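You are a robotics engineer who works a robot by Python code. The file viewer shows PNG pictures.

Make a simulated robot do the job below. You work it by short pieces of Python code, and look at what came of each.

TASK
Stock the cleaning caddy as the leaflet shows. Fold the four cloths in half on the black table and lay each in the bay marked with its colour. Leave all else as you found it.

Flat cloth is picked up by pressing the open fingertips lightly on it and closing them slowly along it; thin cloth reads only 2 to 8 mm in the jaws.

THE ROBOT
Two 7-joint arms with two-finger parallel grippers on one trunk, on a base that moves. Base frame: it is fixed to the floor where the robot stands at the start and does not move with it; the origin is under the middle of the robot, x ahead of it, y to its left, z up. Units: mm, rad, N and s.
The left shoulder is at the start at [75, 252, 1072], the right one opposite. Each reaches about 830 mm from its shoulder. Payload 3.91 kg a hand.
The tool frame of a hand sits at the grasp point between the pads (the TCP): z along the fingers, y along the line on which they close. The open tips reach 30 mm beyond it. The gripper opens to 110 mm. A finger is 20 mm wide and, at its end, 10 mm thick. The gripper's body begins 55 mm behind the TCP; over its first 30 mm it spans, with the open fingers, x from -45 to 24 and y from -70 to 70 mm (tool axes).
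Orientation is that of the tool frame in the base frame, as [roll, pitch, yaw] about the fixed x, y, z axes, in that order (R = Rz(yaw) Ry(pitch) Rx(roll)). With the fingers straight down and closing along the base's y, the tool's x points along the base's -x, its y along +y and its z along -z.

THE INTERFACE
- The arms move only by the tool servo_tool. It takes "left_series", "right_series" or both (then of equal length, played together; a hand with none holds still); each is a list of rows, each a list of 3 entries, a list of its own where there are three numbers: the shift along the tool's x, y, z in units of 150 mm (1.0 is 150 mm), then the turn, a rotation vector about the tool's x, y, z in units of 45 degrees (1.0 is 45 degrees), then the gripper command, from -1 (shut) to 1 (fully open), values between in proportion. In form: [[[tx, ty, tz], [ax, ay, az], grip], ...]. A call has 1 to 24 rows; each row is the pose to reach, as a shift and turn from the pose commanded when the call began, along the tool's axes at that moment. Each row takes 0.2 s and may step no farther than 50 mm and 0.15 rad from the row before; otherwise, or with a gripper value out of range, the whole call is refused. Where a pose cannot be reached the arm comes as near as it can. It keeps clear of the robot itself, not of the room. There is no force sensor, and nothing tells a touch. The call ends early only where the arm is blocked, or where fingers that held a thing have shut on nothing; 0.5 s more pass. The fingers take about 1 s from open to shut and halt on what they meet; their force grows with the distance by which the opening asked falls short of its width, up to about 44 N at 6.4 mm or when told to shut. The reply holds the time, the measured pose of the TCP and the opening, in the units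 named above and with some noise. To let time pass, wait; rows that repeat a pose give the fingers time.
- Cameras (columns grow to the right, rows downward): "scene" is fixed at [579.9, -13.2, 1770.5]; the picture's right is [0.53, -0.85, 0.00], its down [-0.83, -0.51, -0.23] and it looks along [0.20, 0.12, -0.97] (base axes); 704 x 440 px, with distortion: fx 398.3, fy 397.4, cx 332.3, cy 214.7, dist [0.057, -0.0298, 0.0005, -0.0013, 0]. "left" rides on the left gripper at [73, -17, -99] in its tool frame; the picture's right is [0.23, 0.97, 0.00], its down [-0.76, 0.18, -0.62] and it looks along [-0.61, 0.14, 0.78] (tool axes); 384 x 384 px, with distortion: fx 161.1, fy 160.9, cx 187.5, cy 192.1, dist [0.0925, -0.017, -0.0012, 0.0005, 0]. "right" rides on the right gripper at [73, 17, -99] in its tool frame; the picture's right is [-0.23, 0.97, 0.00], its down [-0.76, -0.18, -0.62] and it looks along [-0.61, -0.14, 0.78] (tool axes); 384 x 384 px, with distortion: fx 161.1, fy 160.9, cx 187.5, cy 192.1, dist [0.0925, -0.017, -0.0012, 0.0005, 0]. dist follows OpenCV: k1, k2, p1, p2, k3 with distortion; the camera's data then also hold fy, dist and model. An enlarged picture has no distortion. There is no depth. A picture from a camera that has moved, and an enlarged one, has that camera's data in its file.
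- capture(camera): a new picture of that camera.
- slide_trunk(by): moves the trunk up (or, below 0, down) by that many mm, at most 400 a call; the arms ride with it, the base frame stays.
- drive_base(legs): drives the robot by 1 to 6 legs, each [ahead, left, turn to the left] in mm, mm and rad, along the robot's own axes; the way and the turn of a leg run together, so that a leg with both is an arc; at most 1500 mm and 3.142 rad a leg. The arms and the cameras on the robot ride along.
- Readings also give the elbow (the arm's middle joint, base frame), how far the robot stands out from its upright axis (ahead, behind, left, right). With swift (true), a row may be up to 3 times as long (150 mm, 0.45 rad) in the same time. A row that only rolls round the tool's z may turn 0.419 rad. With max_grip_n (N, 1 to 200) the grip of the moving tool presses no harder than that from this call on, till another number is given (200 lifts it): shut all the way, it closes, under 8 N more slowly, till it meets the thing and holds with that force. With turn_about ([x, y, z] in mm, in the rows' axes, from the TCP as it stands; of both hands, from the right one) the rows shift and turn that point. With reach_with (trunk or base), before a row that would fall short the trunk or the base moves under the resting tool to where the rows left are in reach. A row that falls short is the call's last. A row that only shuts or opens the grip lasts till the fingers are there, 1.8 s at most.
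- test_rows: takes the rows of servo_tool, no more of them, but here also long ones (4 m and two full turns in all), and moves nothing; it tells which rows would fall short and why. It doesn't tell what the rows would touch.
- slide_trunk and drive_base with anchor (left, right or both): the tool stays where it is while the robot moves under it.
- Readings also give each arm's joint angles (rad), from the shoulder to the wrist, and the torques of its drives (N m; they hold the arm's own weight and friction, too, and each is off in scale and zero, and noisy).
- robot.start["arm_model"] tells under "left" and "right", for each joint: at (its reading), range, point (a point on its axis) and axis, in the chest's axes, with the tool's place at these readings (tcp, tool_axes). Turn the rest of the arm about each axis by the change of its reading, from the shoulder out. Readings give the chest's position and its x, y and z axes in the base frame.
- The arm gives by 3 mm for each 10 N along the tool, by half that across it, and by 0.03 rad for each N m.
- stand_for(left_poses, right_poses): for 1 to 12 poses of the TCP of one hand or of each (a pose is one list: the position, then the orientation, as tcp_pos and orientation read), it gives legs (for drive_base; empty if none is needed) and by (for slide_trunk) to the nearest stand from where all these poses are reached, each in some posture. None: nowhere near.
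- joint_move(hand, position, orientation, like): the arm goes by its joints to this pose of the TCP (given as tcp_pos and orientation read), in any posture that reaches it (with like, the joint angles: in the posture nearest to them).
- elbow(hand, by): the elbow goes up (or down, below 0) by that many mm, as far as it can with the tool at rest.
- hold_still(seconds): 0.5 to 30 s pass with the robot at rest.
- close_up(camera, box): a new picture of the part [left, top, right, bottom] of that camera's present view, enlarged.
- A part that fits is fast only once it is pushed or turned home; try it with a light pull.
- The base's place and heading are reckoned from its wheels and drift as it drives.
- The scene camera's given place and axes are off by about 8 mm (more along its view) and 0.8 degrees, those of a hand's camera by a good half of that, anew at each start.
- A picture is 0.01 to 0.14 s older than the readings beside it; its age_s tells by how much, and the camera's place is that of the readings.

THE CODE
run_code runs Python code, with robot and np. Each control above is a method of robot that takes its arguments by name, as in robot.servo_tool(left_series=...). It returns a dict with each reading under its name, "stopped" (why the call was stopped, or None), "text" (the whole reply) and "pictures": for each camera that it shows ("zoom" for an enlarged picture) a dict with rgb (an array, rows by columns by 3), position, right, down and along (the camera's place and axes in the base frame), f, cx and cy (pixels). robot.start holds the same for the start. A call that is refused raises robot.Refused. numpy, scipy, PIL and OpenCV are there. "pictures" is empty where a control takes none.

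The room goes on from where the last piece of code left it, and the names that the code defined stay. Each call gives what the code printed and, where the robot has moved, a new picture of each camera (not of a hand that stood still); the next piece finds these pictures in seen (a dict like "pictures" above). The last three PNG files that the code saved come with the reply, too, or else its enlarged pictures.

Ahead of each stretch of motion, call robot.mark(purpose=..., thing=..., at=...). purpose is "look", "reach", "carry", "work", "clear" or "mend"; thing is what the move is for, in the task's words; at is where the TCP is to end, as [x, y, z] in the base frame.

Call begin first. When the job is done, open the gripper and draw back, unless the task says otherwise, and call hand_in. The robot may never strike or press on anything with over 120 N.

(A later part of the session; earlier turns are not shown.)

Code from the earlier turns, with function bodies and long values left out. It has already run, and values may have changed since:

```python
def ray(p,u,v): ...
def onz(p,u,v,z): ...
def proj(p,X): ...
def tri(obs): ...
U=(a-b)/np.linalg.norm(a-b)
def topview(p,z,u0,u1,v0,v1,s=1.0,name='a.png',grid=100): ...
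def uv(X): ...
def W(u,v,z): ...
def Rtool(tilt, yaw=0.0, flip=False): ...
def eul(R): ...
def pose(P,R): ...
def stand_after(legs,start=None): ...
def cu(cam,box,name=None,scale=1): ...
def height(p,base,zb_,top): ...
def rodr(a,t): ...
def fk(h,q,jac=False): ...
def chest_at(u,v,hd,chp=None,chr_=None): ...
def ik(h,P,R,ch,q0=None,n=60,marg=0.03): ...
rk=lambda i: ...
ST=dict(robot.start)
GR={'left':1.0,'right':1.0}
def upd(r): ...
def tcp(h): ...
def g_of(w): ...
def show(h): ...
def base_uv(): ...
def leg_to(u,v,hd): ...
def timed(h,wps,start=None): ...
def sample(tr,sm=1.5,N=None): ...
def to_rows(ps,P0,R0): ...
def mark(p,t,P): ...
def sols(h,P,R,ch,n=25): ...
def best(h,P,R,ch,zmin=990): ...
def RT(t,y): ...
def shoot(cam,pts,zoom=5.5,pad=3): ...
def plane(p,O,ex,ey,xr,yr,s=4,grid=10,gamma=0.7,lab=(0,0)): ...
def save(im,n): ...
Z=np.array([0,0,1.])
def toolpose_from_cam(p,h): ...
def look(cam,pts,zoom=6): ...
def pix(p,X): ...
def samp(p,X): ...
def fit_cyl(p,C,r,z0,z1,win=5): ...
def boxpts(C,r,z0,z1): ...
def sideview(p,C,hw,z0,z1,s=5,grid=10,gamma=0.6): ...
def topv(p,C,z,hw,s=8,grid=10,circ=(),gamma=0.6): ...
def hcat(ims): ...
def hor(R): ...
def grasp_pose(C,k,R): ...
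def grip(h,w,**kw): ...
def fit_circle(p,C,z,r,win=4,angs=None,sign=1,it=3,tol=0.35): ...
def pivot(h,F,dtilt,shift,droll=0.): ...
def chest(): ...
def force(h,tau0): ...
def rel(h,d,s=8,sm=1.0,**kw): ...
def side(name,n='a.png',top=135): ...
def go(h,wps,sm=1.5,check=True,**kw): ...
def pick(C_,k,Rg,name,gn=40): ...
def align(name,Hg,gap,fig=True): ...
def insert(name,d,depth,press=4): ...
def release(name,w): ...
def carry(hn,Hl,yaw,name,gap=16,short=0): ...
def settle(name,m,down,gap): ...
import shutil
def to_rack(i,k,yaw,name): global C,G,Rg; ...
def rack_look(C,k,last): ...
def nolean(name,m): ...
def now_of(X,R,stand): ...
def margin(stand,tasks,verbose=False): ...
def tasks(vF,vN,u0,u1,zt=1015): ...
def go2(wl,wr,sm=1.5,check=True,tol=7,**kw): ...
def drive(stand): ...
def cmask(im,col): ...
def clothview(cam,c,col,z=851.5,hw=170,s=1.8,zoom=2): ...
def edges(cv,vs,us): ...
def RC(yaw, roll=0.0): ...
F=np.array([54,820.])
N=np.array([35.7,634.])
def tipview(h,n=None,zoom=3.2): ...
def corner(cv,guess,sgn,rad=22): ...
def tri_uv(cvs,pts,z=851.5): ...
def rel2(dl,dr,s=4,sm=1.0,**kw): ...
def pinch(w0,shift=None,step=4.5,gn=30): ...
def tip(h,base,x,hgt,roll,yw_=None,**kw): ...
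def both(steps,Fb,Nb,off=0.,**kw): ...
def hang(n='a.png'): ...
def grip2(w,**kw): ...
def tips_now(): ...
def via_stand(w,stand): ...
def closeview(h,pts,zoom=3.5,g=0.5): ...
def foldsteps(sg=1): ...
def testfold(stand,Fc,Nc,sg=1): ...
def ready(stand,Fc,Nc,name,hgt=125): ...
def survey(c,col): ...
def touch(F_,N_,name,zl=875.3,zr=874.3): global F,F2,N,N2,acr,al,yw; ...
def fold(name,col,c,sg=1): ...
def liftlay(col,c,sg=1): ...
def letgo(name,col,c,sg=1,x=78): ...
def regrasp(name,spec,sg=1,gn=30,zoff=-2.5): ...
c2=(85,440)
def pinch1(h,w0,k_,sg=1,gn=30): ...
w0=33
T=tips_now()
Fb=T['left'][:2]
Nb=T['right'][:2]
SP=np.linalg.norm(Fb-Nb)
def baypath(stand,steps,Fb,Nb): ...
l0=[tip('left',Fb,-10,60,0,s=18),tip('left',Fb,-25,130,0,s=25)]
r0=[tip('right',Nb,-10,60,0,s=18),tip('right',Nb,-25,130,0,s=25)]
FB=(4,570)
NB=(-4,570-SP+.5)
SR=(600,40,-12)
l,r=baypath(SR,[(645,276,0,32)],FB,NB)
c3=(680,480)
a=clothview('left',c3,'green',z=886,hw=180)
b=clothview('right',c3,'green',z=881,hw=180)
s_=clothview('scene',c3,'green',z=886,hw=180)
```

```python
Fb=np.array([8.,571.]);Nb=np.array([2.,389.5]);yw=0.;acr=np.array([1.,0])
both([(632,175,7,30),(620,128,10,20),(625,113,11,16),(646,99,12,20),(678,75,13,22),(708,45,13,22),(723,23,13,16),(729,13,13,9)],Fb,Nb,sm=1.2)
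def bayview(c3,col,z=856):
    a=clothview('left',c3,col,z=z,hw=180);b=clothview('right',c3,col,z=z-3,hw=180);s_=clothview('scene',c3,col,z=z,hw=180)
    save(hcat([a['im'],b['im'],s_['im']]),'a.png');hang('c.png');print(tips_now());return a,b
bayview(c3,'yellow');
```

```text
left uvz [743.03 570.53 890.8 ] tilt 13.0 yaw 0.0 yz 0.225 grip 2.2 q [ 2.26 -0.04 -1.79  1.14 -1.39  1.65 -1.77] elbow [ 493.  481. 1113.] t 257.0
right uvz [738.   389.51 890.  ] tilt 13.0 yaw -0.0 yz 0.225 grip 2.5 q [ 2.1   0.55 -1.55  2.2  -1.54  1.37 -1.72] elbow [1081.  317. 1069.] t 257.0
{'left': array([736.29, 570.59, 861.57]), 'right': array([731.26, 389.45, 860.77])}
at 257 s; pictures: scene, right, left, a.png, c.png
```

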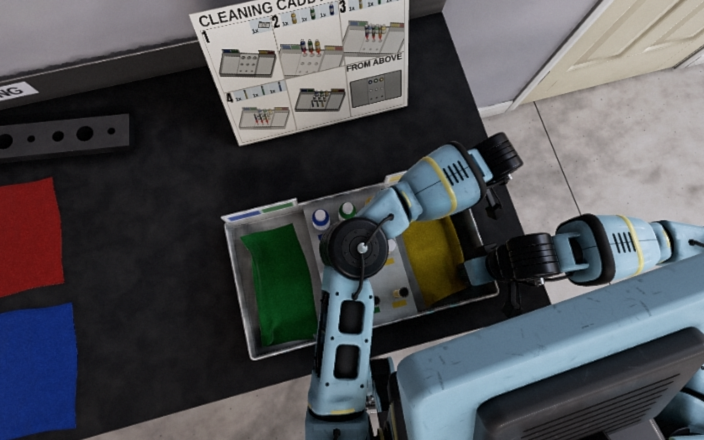

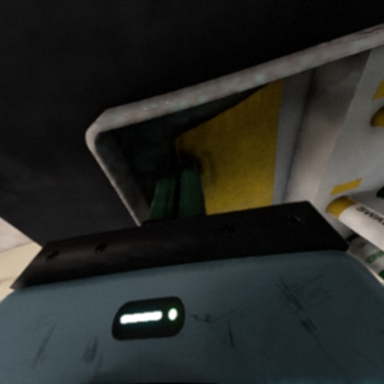

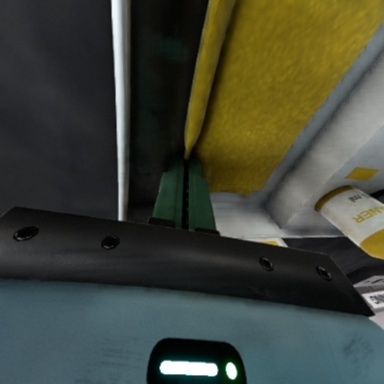

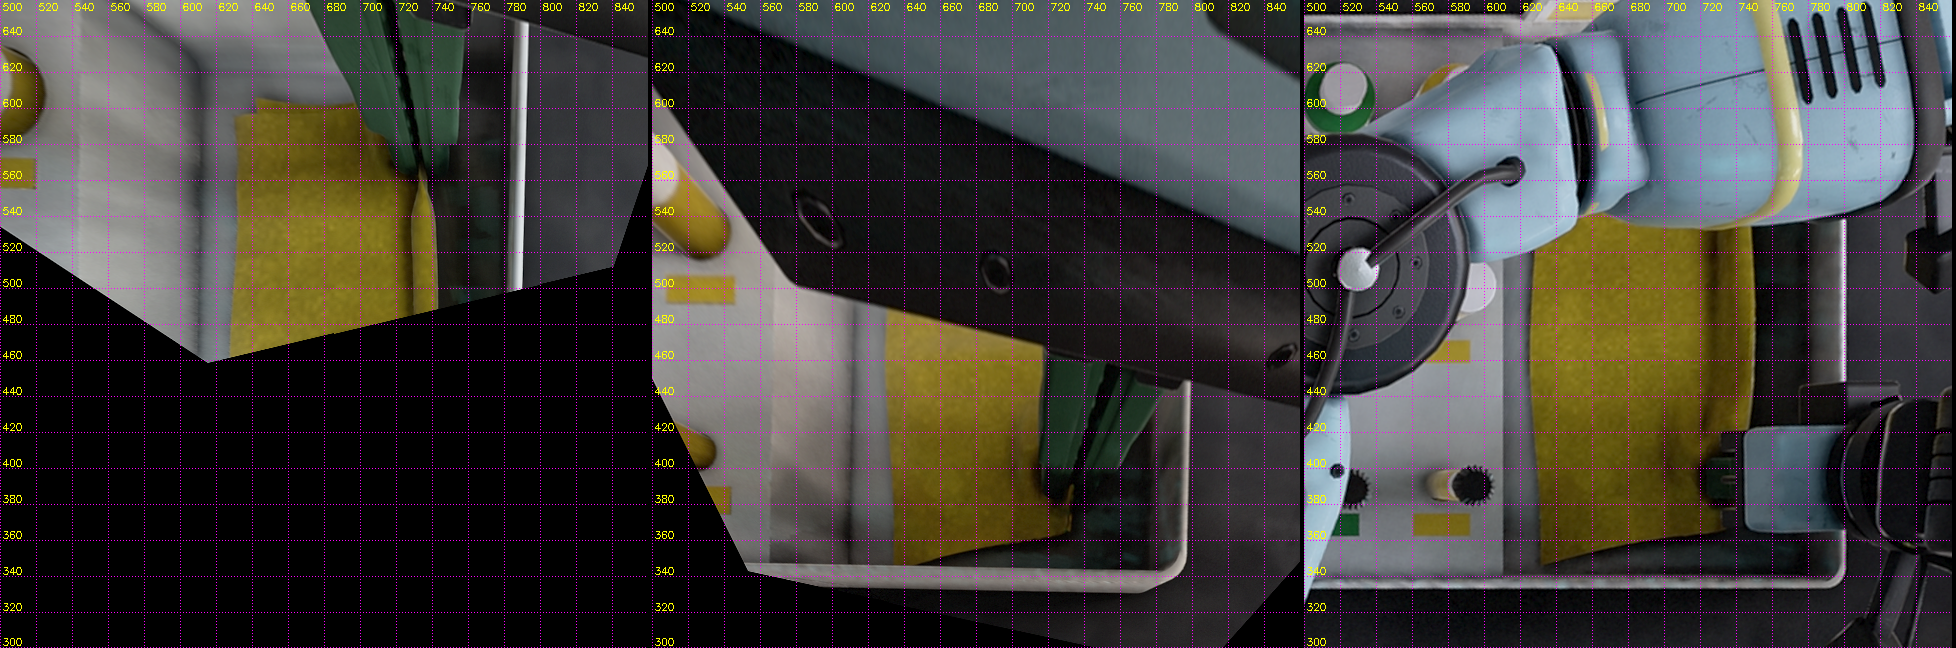

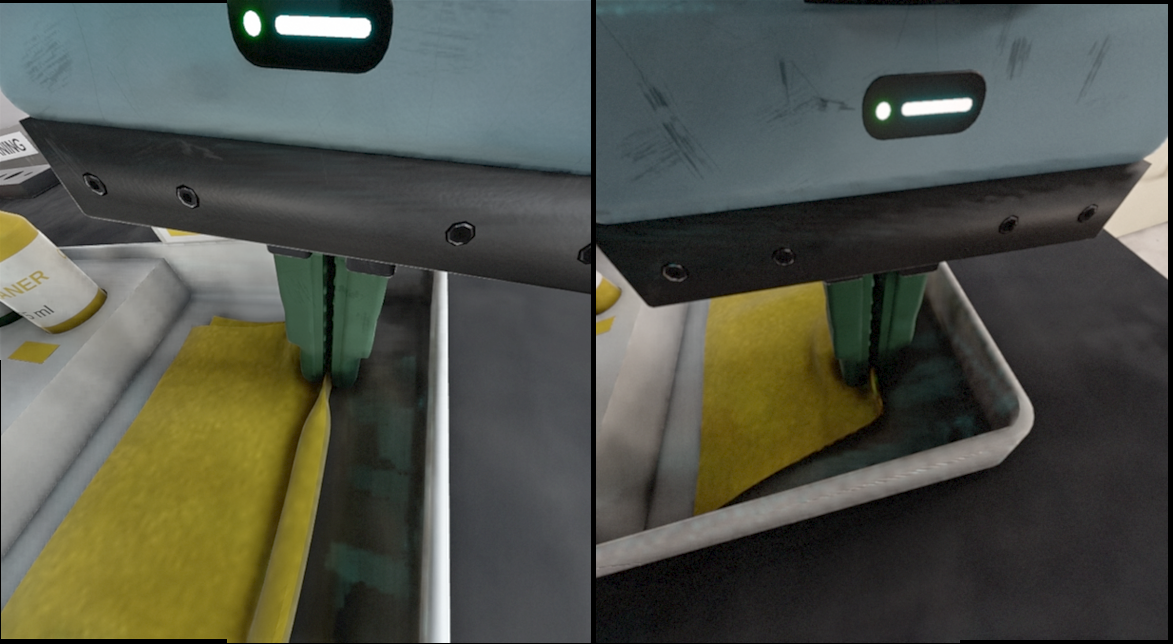

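```python
mark('clear','yellow cloth',W(748,571,945))
grip2(28)
both([(732,24,12,8),(738,62,6,18)],Fb,Nb,sm=1.0)
a,b=bayview(c3,'yellow')
edges(a,(490,520,550),());edges(b,(365,375,390),())
save(closeview('right',[W(u,v,z) for u in(615,780) for v in(340,450) for z in(853,875)],4.5,0.6),'b.png')
```

```text
left uvz [750.25 570.66 941.8 ] tilt 6.1 yaw -0.1 yz 0.106 grip 28.2 q [ 2.32  0.02 -1.7   1.19 -1.36  1.64 -1.76] elbow [ 474.  483. 1136.] t 259.3
right uvz [742.93 388.84 939.9 ] tilt 6.2 yaw 0.0 yz 0.108 grip 27.6 q [ 2.23  0.49 -1.49  2.17 -1.41  1.52 -1.67] elbow [1065.  327. 1108.] t 259.3
{'left': array([747.06, 570.61, 911.97]), 'right': array([739.68, 388.93, 910.08])}
   v 490: u 626.9 .. 753.1 mid 690.0 w 126.1
   v 520: u 629.2 .. 754.7 mid 691.9 w 125.6
   v 550: u 526.4 .. 752.5 mid 639.4 w 226.1
   v 365: u 630.3 .. 735.3 mid 682.8 w 105.0
   v 375: u 524.2 .. 749.7 mid 636.9 w 225.6
   v 390: u 630.3 .. 745.3 mid 687.8 w 115.0
at 259 s; pictures: scene, right, left, a.png, c.png, b.png
```

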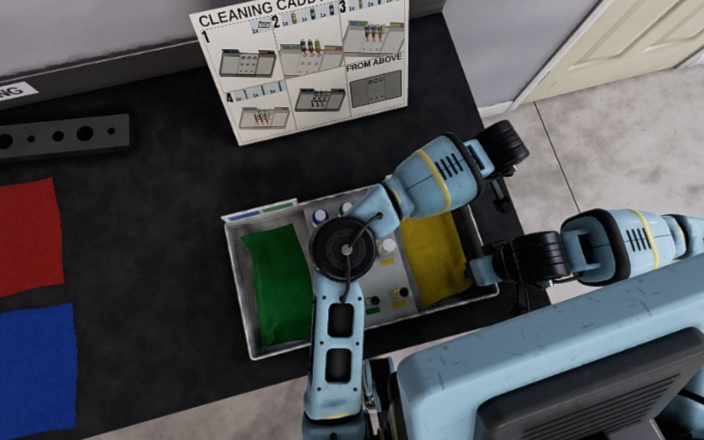

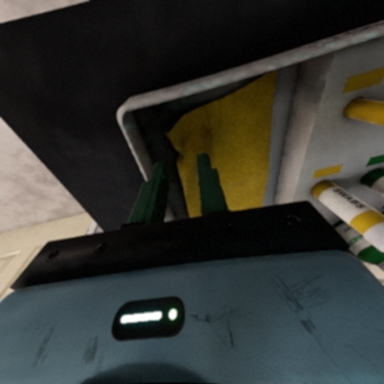

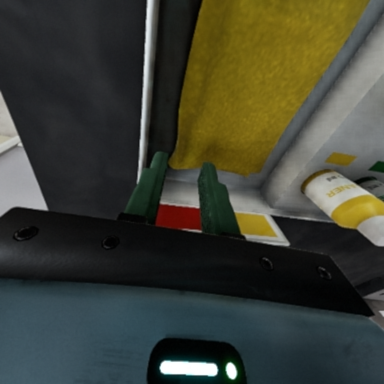

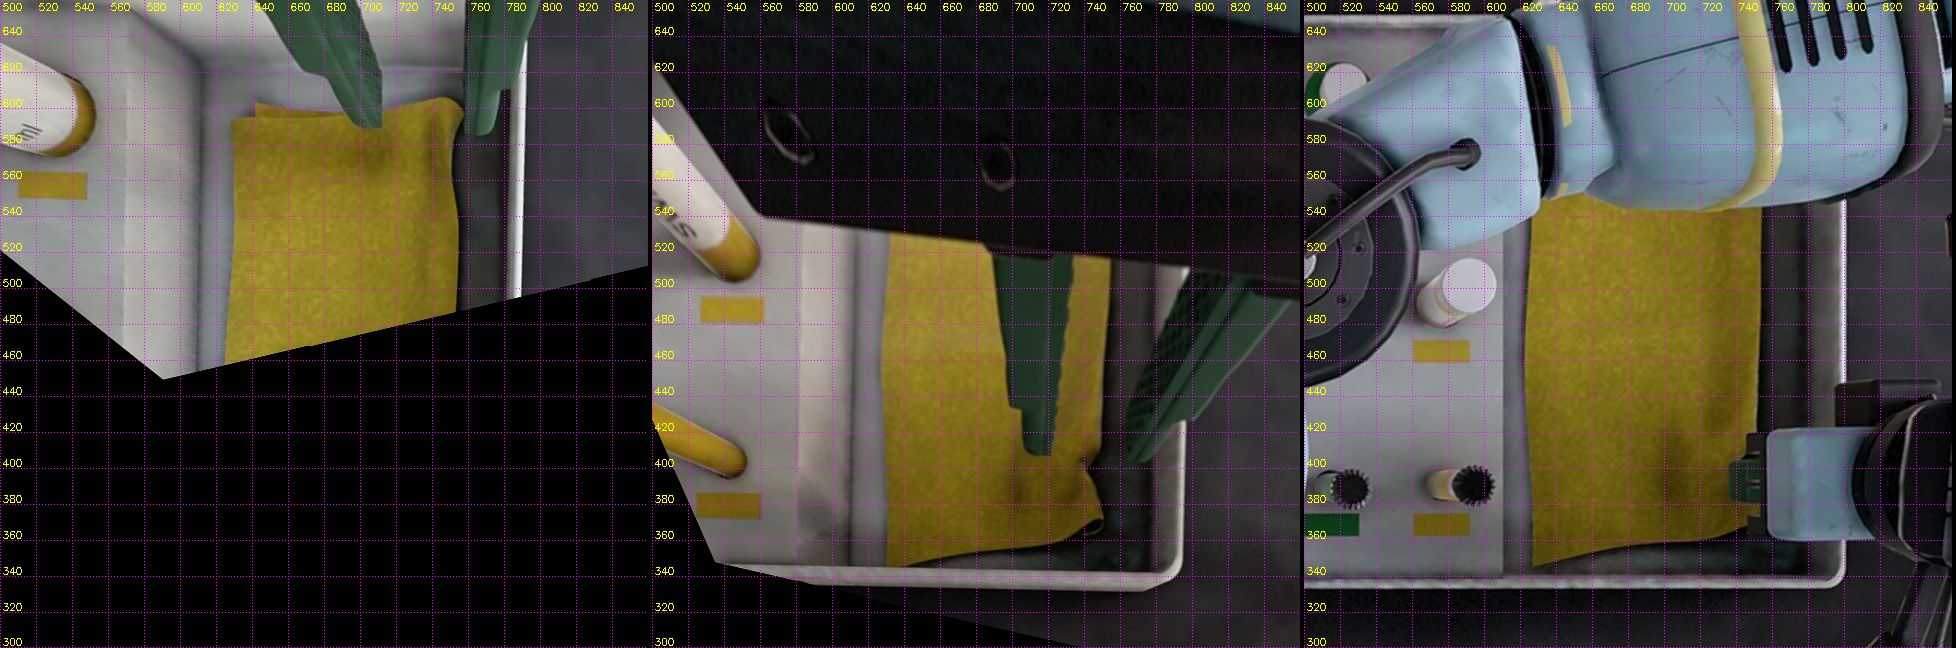

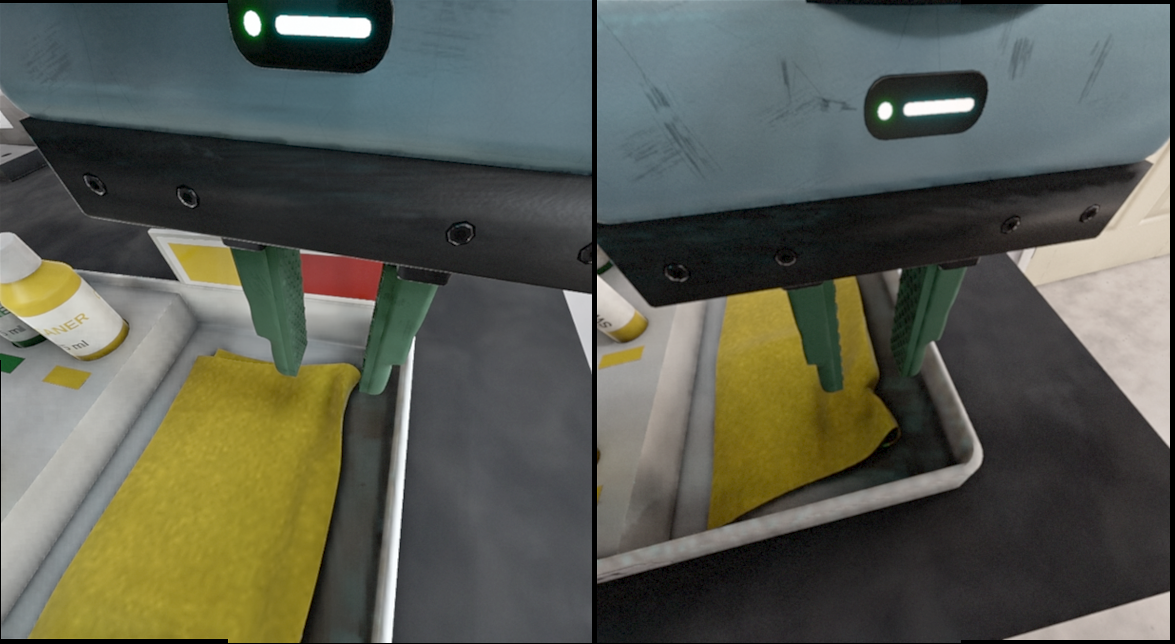

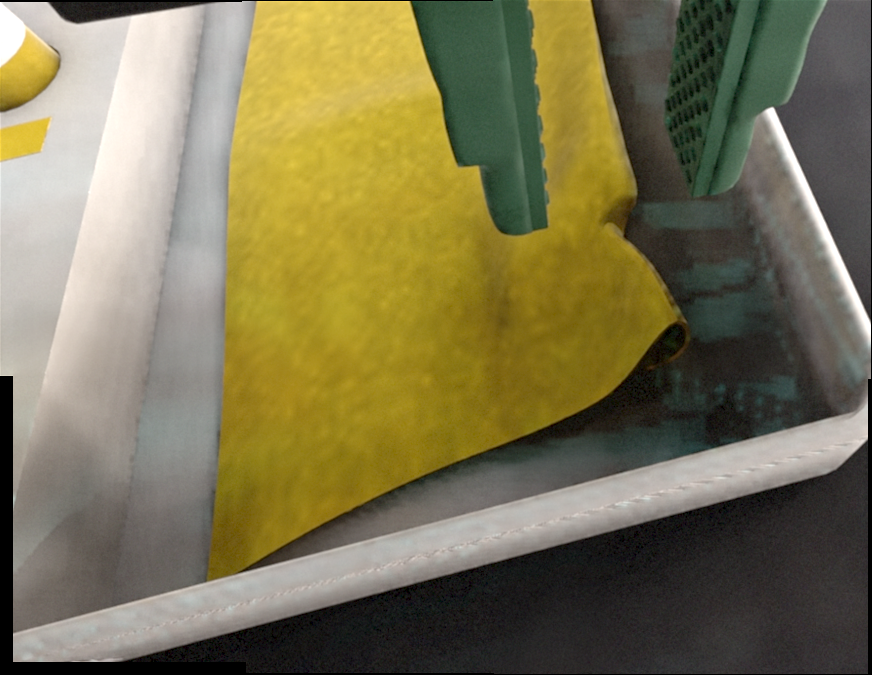

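```python
SB=(-248,5,-12)
testfold(SB,(-240,533),(-240,347))
l,r=ready(SB,(-225,533),(-225,347),'blue cloth',hgt=180)
# rise straight first, as the hands end up over the deck
Pl,Pr=tcp('left')[0],tcp('right')[0]
go2([dict(P=Pl+85*Z-15*U,s=35),l],[dict(P=Pr+85*Z-15*U,s=35),r]);drive(SB)
vl,vr=survey((-240,440),'blue')
```

```text
(-248, 5, -12) 17 rows; every row is in reach
via [ 634.84  568.87 1059.3 ] [ 632.96  382.88 1058.  ]
left uvz [ 634.08  569.02 1058.5 ] tilt 0.3 yaw -0.6 yz -0.006 grip 44.3 q [ 2.49  0.4  -1.56  1.52 -1.23  1.73 -1.78] elbow [ 343.  482. 1188.] t 261.3
right uvz [ 632.42  383.61 1057.3 ] tilt 0.1 yaw -0.6 yz -0.002 grip 46.5 q [ 2.5   0.08 -1.37  1.83 -1.15  1.69 -1.55] elbow [ 936.  360. 1201.] t 261.3
base [-266.61    4.58  -12.01] None
left uvz [-250.62  533.13 1058.6 ] tilt 0.2 yaw 0.4 yz -0.004 grip 44.3 q [ 2.49  0.4  -1.56  1.52 -1.23  1.73 -1.78] elbow [-540.  441. 1188.] t 269.0
right uvz [-249.1   347.59 1057.3 ] tilt 0.1 yaw 0.3 yz -0.002 grip 46.5 q [ 2.5   0.08 -1.37  1.83 -1.15  1.69 -1.55] elbow [  55.  328. 1201.] t 269.0
L
   v 480: u -371.9 .. -116.9 mid -244.4 w 255.0
   v 510: u -368.1 .. -117.5 mid -242.8 w 250.6
   v 535: u -366.9 .. -116.9 mid -241.9 w 250.0
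   v 550: u -366.9 .. -116.4 mid -241.7 w 250.6
   u -340: v 418.1 .. 579.2
   u -290: v 430.3 .. 578.6
   u -240: v 441.9 .. 579.2
   u -190: v 454.2 .. 570.3
   u -140: v 465.8 .. 563.6
R
   v 330: u -277.5 .. -134.2 mid -205.8 w 143.3
   v 345: u -382.5 .. -133.1 mid -257.8 w 249.4
   v 370: u -379.2 .. -130.3 mid -254.7 w 248.9
   v 400: u -376.9 .. -124.2 mid -250.6 w 252.8
   u -340: v 334.7 .. 535.3
   u -290: v 331.4 .. 423.1
   u -240: v 327.5 .. 585.3
   u -190: v 323.6 .. 576.9
   u -140: v 313.6 .. 569.7
at 269 s; pictures: scene, right, left, a.png
```

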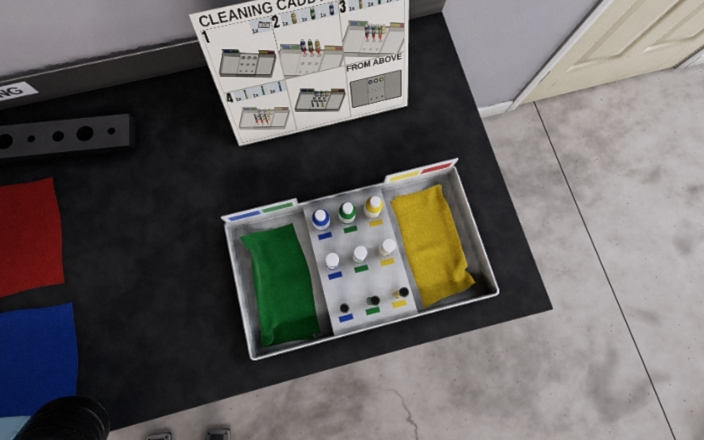

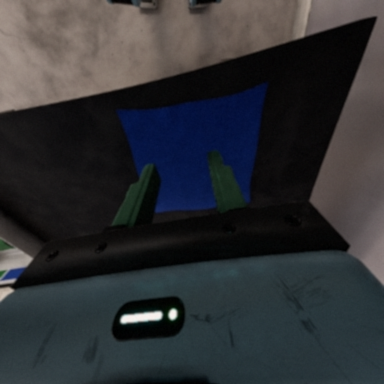

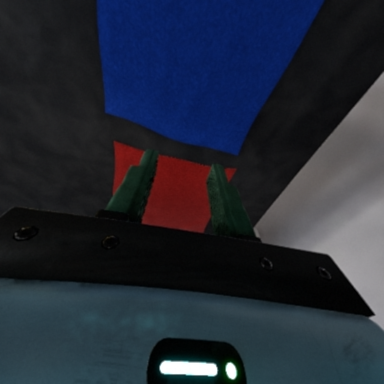

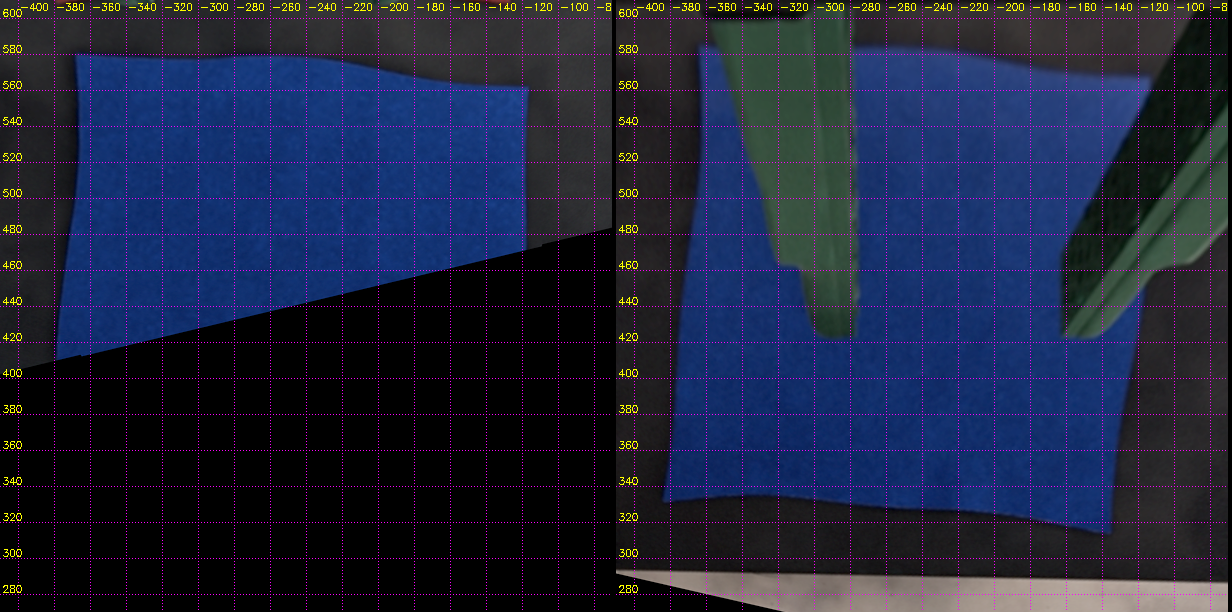

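```python
lag=touch((-243,541),(-259.7,355),'blue cloth')
assert 2<min(lag.values()) and max(lag.values())<6.5
c=(-245,450)
mark('work','blue cloth',W(*(F+acr*90),888))
pinch(46)
a=clothview('left',c,'blue',z=852.5);b=clothview('right',c,'blue',z=848)
edges(a,[F[1]-25],());edges(b,[N[1]-17],());print(tips_now())
save(hcat([a['im'],b['im']]),'b.png');save(hcat([tipview('left'),tipview('right')]),'a.png')
```

```text
left uvz [-243.11  540.61  878.8 ] tilt 0.1 yaw -5.1 yz -0.002 grip 44.3 q [ 2.21  0.41 -1.71  1.62 -1.49  1.46 -1.83] elbow [-540.  461. 1098.] t 271.5
right uvz [-260.27  354.61  878.2 ] tilt 0.4 yaw -4.8 yz -0.007 grip 46.5 q [ 2.24  0.04 -1.68  1.92 -1.5   1.44 -1.39] elbow [  44.  354. 1109.] t 271.5
give {'left': np.float64(3.5), 'right': np.float64(3.900000000000091)}
left uvz [-242.13  540.03  879.  ] tilt 0.4 yaw -5.3 yz -0.006 grip 2.2 q [ 2.21  0.41 -1.71  1.62 -1.49  1.46 -1.83] elbow [-540.  461. 1098.] t 275.2
right uvz [-262.34  356.78  878.8 ] tilt 1.0 yaw -5.2 yz 0.013 grip 2.2 q [ 2.24  0.04 -1.68  1.93 -1.51  1.42 -1.38] elbow [  46.  354. 1109.] t 275.2
   v 516: u -351.9 .. -130.3 mid -241.1 w 221.7
   v 338: u -363.1 .. -153.1 mid -258.1 w 210.0
{'left': array([-241.95,  540.1 ,  849.  ]), 'right': array([-262.69,  357.17,  848.8 ])}
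at 275 s; pictures: scene, right, left, b.png, a.png
```

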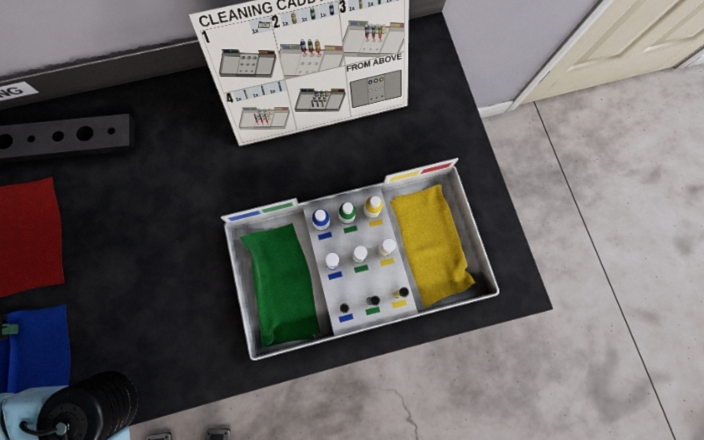

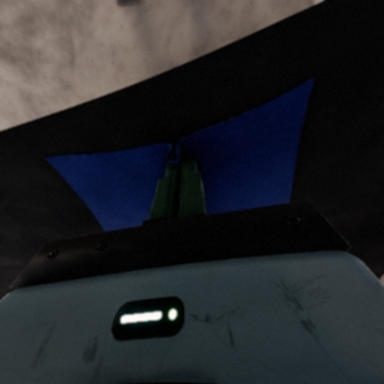

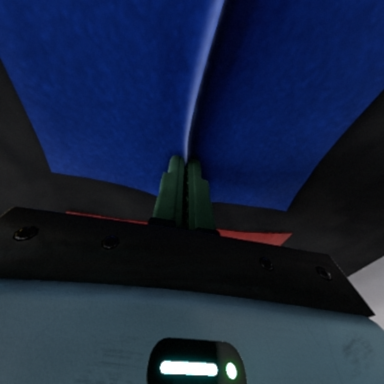

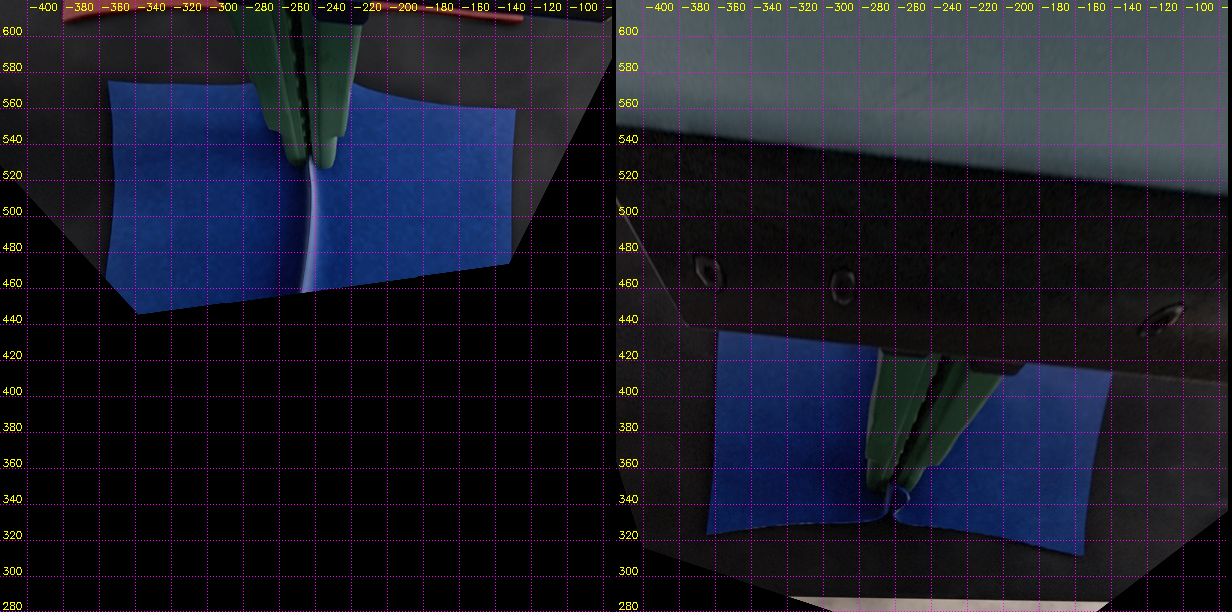

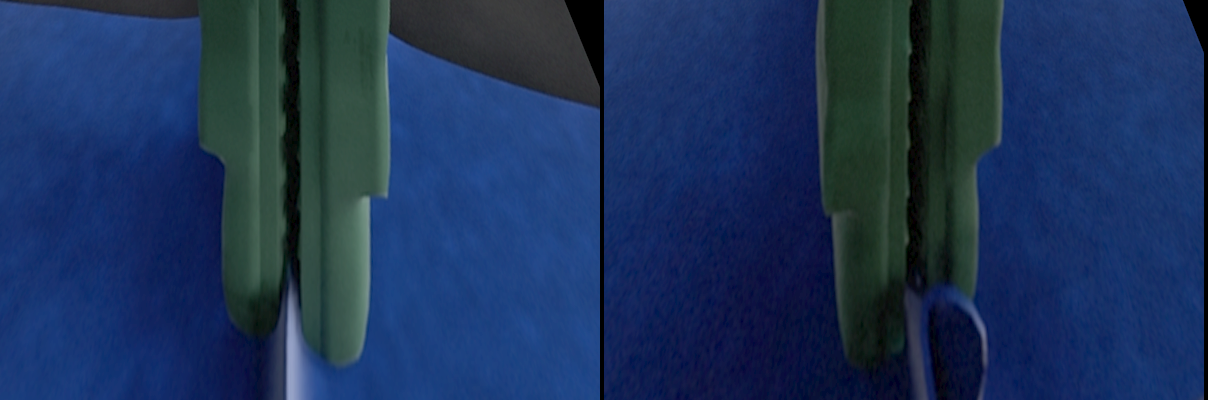

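```python
liftlay('blue',c)
shutil.copy('a.png','d.png')
a,b=letgo('blue cloth','blue',c,x=80)
edges(a,(470,500,520,560),());edges(b,(325,335),())
```

```text
left uvz [-290.62  544.66 1006.9 ] tilt 16.3 yaw -5.0 yz 0.281 grip 1.9 q [ 2.52  0.37 -1.77  1.54 -1.29  1.8  -1.9 ] elbow [-530.  441. 1191.] t 277.8
right uvz [-305.41  360.38 1004.6 ] tilt 15.3 yaw -5.2 yz 0.263 grip 2.5 q [ 2.34  0.06 -1.41  1.87 -1.34  1.4  -1.42] elbow [  50.  346. 1151.] t 277.8
left uvz [-152.84  531.56  888.4 ] tilt 15.0 yaw -5.4 yz 0.259 grip 1.9 q [ 2.27 -0.02 -1.82  1.2  -1.41  1.65 -1.84] elbow [-398.  444. 1119.] t 282.0
right uvz [-171.01  347.92  886.4 ] tilt 14.9 yaw -5.0 yz 0.258 grip 2.5 q [ 2.12  0.49 -1.59  2.22 -1.59  1.3  -1.53] elbow [ 183.  300. 1075.] t 282.0
left uvz [-162.88  531.49  901.3 ] tilt 0.2 yaw -4.9 yz 0.004 grip 31.0 q [ 2.26  0.18 -1.72  1.42 -1.41  1.47 -1.8 ] elbow [-461.  458. 1118.] t 283.8
right uvz [-179.18  349.5   900.1 ] tilt 0.3 yaw -5.0 yz -0.002 grip 31.3 q [ 2.22  0.3  -1.62  2.11 -1.49  1.5  -1.46] elbow [ 128.  329. 1108.] t 283.8
{'left': array([-162.99,  531.5 ,  871.3 ]), 'right': array([-179.15,  349.35,  870.1 ])}
   v 470: u -281.4 .. -152.5 mid -216.9 w 128.9
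   v 500: u -276.4 .. -149.7 mid -213.1 w 126.7
   v 520: u -271.9 .. -147.5 mid -209.7 w 124.4
   v 560: u -266.4 .. -146.9 mid -206.7 w 119.4
   v 325: u -280.8 .. -154.2 mid -217.5 w 126.7
   v 335: u -280.8 .. -156.4 mid -218.6 w 124.4
at 284 s; pictures: scene, right, left, d.png, a.png, c.png
```

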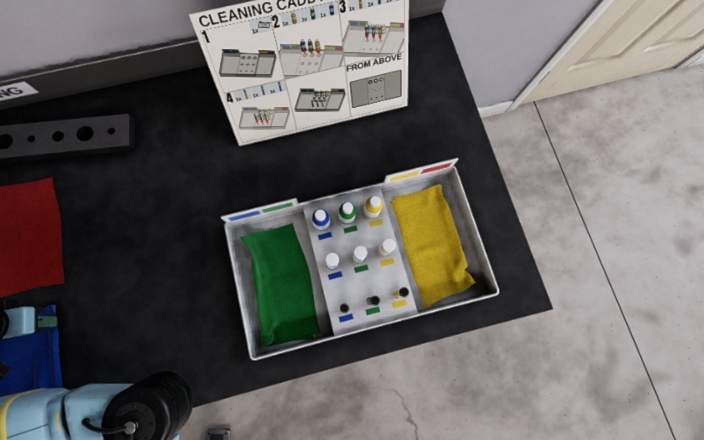

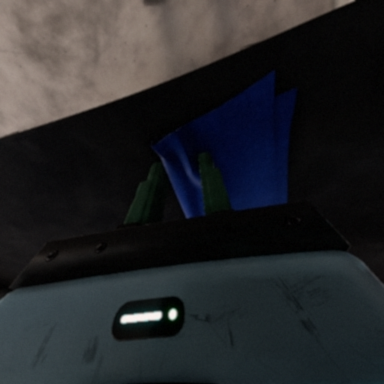

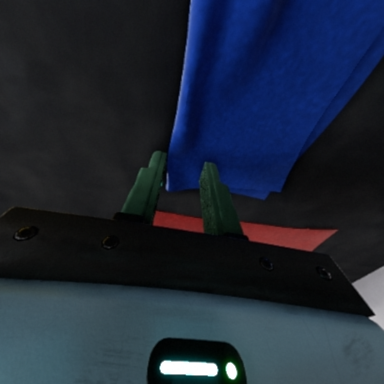

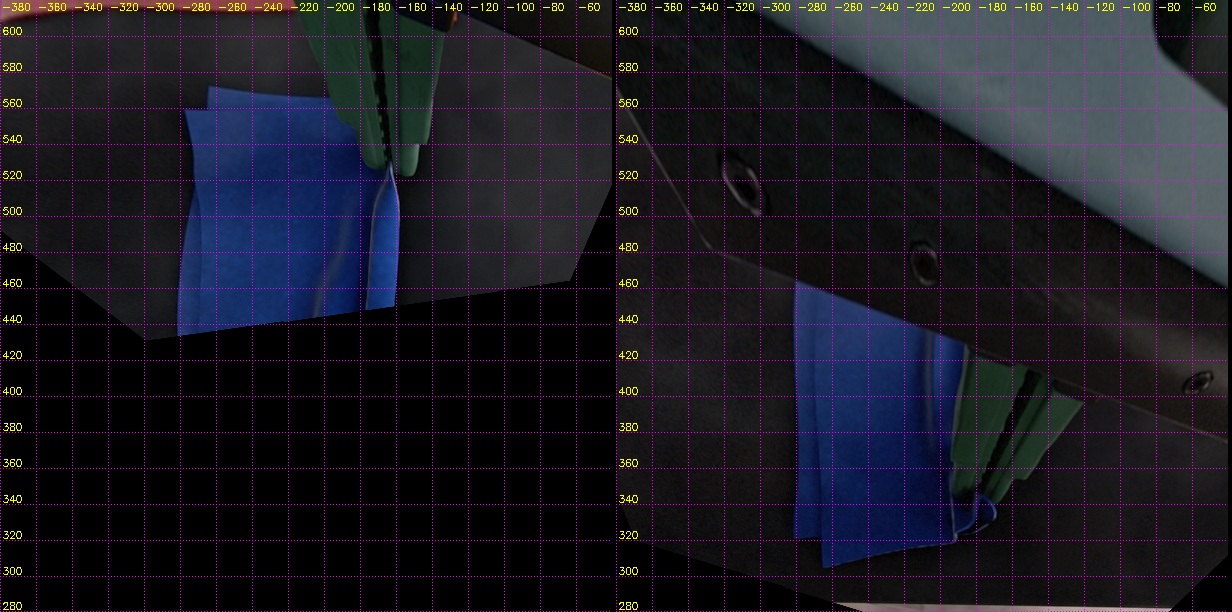

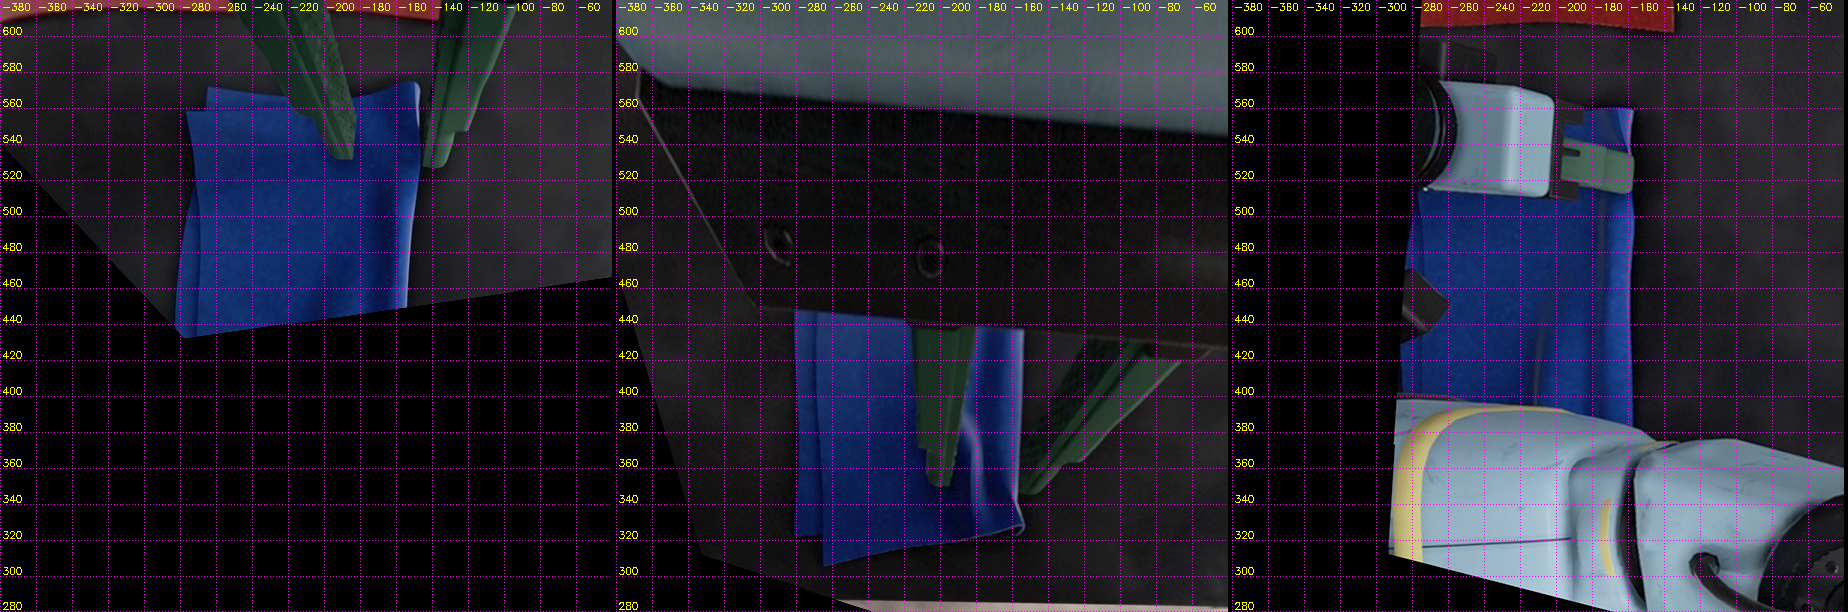

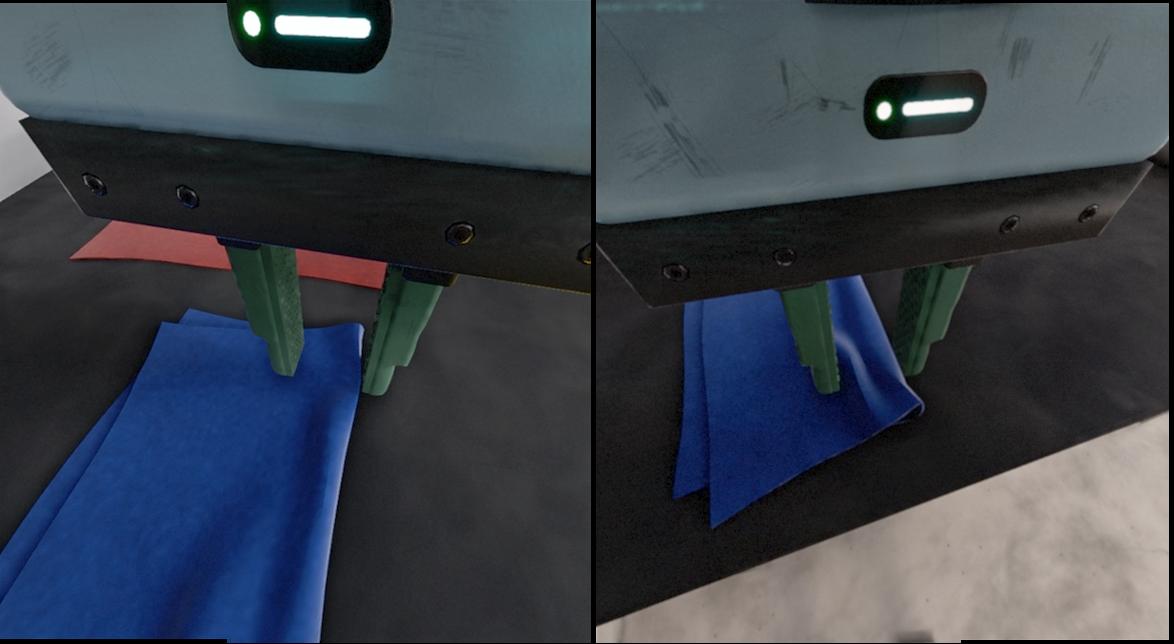

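```python
def square(name,Fc,Nc,ctr,deg,back):
    mark('work',name,W(*Fc,880));wp={}
    for h,c_ in(('left',np.array(Fc,float)),('right',np.array(Nc,float))):
        t=np.radians(deg);Q=np.array([[np.cos(t),-np.sin(t)],[np.sin(t),np.cos(t)]]);e=np.array(ctr)+Q@(c_-ctr)
        wp[h]=[tip(h,c_,0,18,0,s=20,w=22),tip(h,c_,0,5,0,s=9),tip(h,c_,0,-1.5,0,s=5),tip(h,c_,0,-1.5,0,T=0.6),tip(h,e,0,-1.5,0,yw_=yw+deg,T=4),tip(h,e,0,-1.5,0,yw_=yw+deg,T=0.6),
               tip(h,e,0,20,0,yw_=yw+deg,s=12),tip(h,np.array(back[h],float),0,24,0,yw_=yw+deg/2,s=22,w=26)]
    go2(wp['left'],wp['right'],sm=1.0)
square('blue cloth',(-205,532),(-218,350),(-160,460),-7.5,{'left':(-160,532),'right':(-182,352)})
c2=(-210,450);a=clothview('left',c2,'blue',z=853);b=clothview('right',c2,'blue',z=849);s_=clothview('scene',c2,'blue',z=853)
save(hcat([a['im'],b['im'],s_['im']]),'a.png');hang('c.png');print(tips_now())
edges(a,(470,500,520,560),());edges(b,(330,340),())
```

```text
left uvz [-160.46  532.43  903.  ] tilt 0.2 yaw -9.1 yz 0.002 grip 26.4 q [ 2.27  0.17 -1.72  1.41 -1.41  1.47 -1.87] elbow [-459.  458. 1119.] t 287.3
right uvz [-181.68  351.96  901.4 ] tilt 0.2 yaw -9.3 yz 0.002 grip 24.5 q [ 2.25  0.29 -1.63  2.11 -1.48  1.49 -1.38] elbow [ 126.  330. 1114.] t 287.3
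{'left': array([-160.49,  532.53,  873.  ]), 'right': array([-181.71,  352.06,  871.4 ])}
   v 470: u -281.9 .. -153.6 mid -217.8 w 128.3
   v 500: u -276.9 .. -150.3 mid -213.6 w 126.7
   v 520: u -273.1 .. -146.4 mid -209.7 w 126.7
   v 560: u -265.8 .. -141.4 mid -203.6 w 124.4
   v 330: u -281.9 .. -159.7 mid -220.8 w 122.2
   v 340: u -280.8 .. -159.2 mid -220.0 w 121.7
at 287 s; pictures: scene, right, left, a.png, c.png
```

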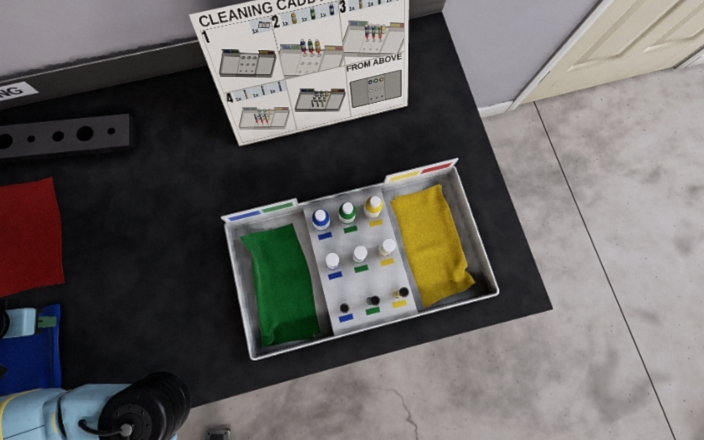

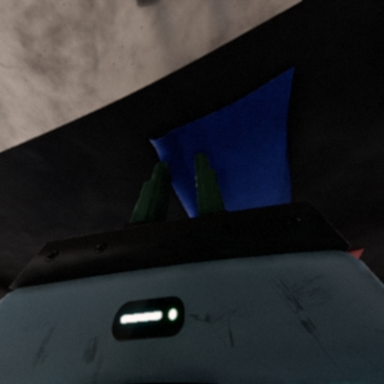

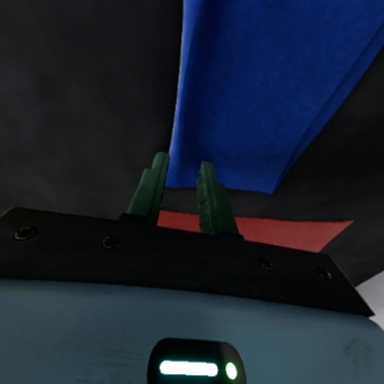

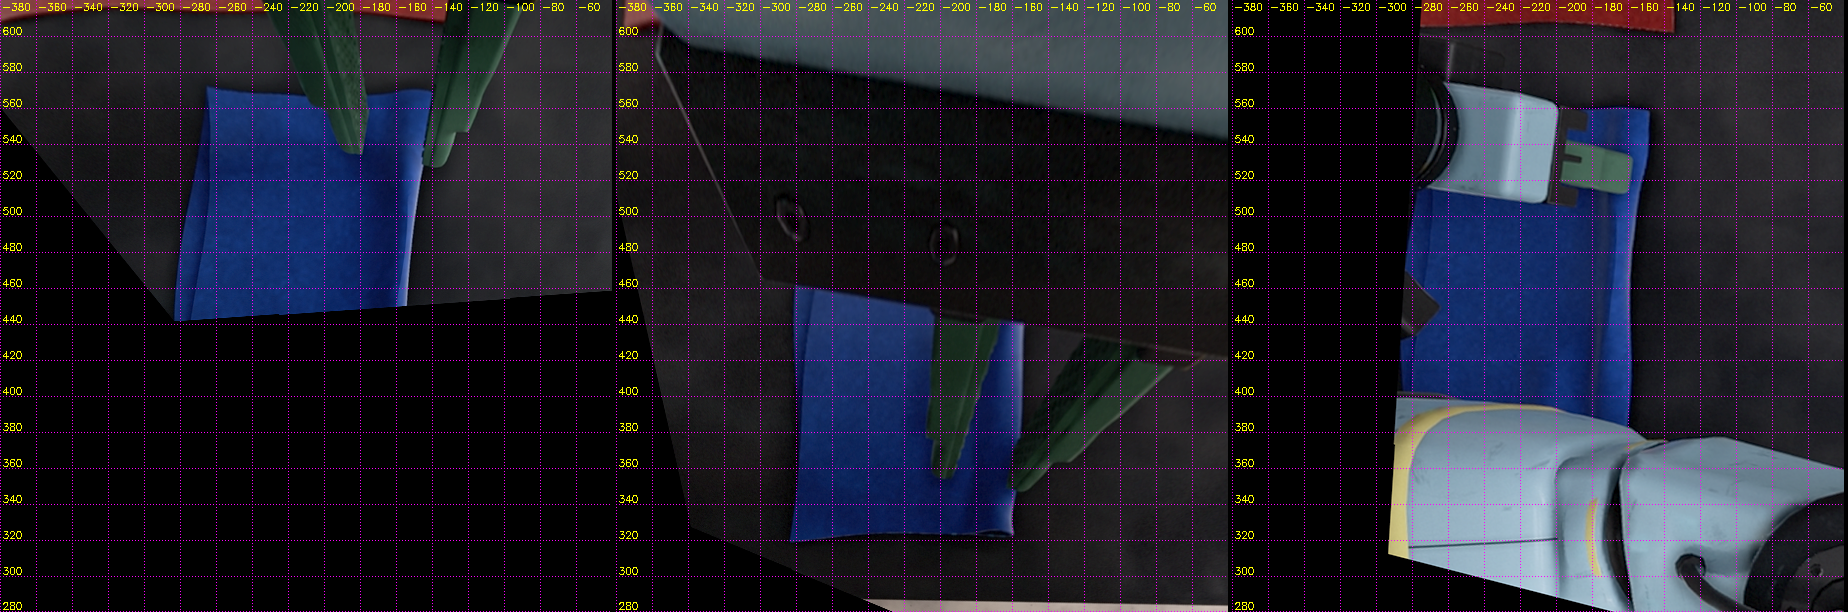

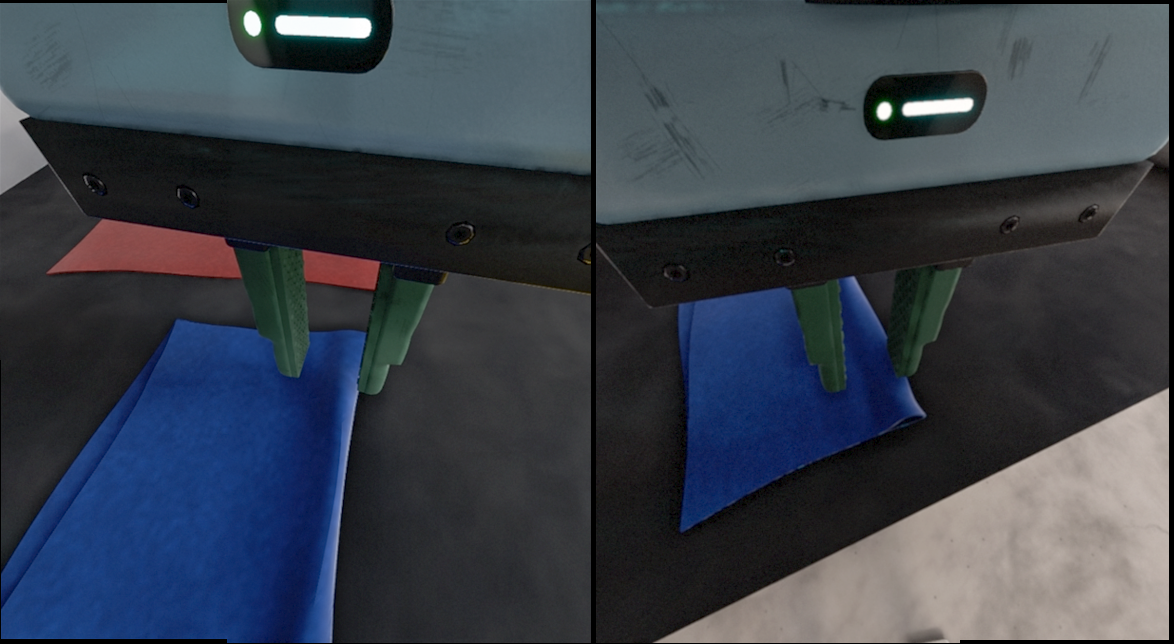

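```python
def regrasp(name,spec,sg=1,gn=30,zoff=-3,roll=2):
    wp={}
    for h,(uo,v,w0,k_) in spec.items():
        b=np.array([uo,v])-sg*acr*(w0+4)/2
        wp[h]=[tip(h,b,0,16,roll*sg,s=9,w=w0,T=1.3),tip(h,b,0,4,roll*sg,s=8),tip(h,b,0,zoff,roll*sg,s=5)]
    mark('reach',name,wp['left'][-1]['P'])
    go2(wp['left'],wp['right'],sm=1.0,check=False);print(tips_now())
    seq={h:list(np.arange(s[2]-3.4,12.1,-3.4)) for h,s in spec.items()};n=max(len(s) for s in seq.values());ser={}
    for h,(uo,v,w0,k_) in spec.items():
        P,R=tcp(h);ws=[w0]*(n-len(seq[h]))+seq[h]+[0,0];rows=[]
        for w in ws:
            d=W(*acr,0)*sg*k_*(w0-max(w,4))/2
            rows.append([[float(x) for x in R.T@d/150],[0,0,0],-1. if w<=0 else g_of(w)])
        ser[h+'_series']=rows;GR[h]=-1.
    upd(robot.servo_tool(**ser,max_grip_n=gn));show('left');show('right');print(tips_now())
regrasp('blue cloth',{'left':(-140,531,26,-1),'right':(-153.5,350,26,-1)})
a=clothview('left',c2,'blue',z=853);b=clothview('right',c2,'blue',z=849)
save(hcat([a['im'],b['im']]),'a.png');hang('c.png');save(hcat([tipview('left'),tipview('right')]),'b.png')
```

```text
left uvz [-154.23  532.58  879.  ] tilt 1.9 yaw -5.0 yz 0.034 grip 26.4 q [ 2.26  0.12 -1.78  1.36 -1.41  1.44 -1.81] elbow [-444.  456. 1112.] t 288.8
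right uvz [-168.04  351.32  878.2 ] tilt 2.2 yaw -5.0 yz 0.039 grip 24.5 q [ 2.2   0.36 -1.66  2.14 -1.55  1.44 -1.48] elbow [ 145.  322. 1094.] t 288.8
{'left': array([-155.22,  532.79,  849.02]), 'right': array([-169.19,  351.42,  848.22])}
left uvz [-164.37  531.17  881.5 ] tilt 1.6 yaw -5.1 yz 0.029 grip 2.2 q [ 2.26  0.16 -1.78  1.4  -1.41  1.44 -1.81] elbow [-456.  458. 1114.] t 290.3
right uvz [-177.29  352.01  878.8 ] tilt 2.0 yaw -5.0 yz 0.035 grip 2.5 q [ 2.2   0.33 -1.66  2.13 -1.55  1.45 -1.46] elbow [ 136.  327. 1095.] t 290.3
{'left': array([-165.23,  531.18,  851.51]), 'right': array([-178.31,  352.25,  848.82])}
at 290 s; pictures: scene, right, left, a.png, c.png, b.png
```

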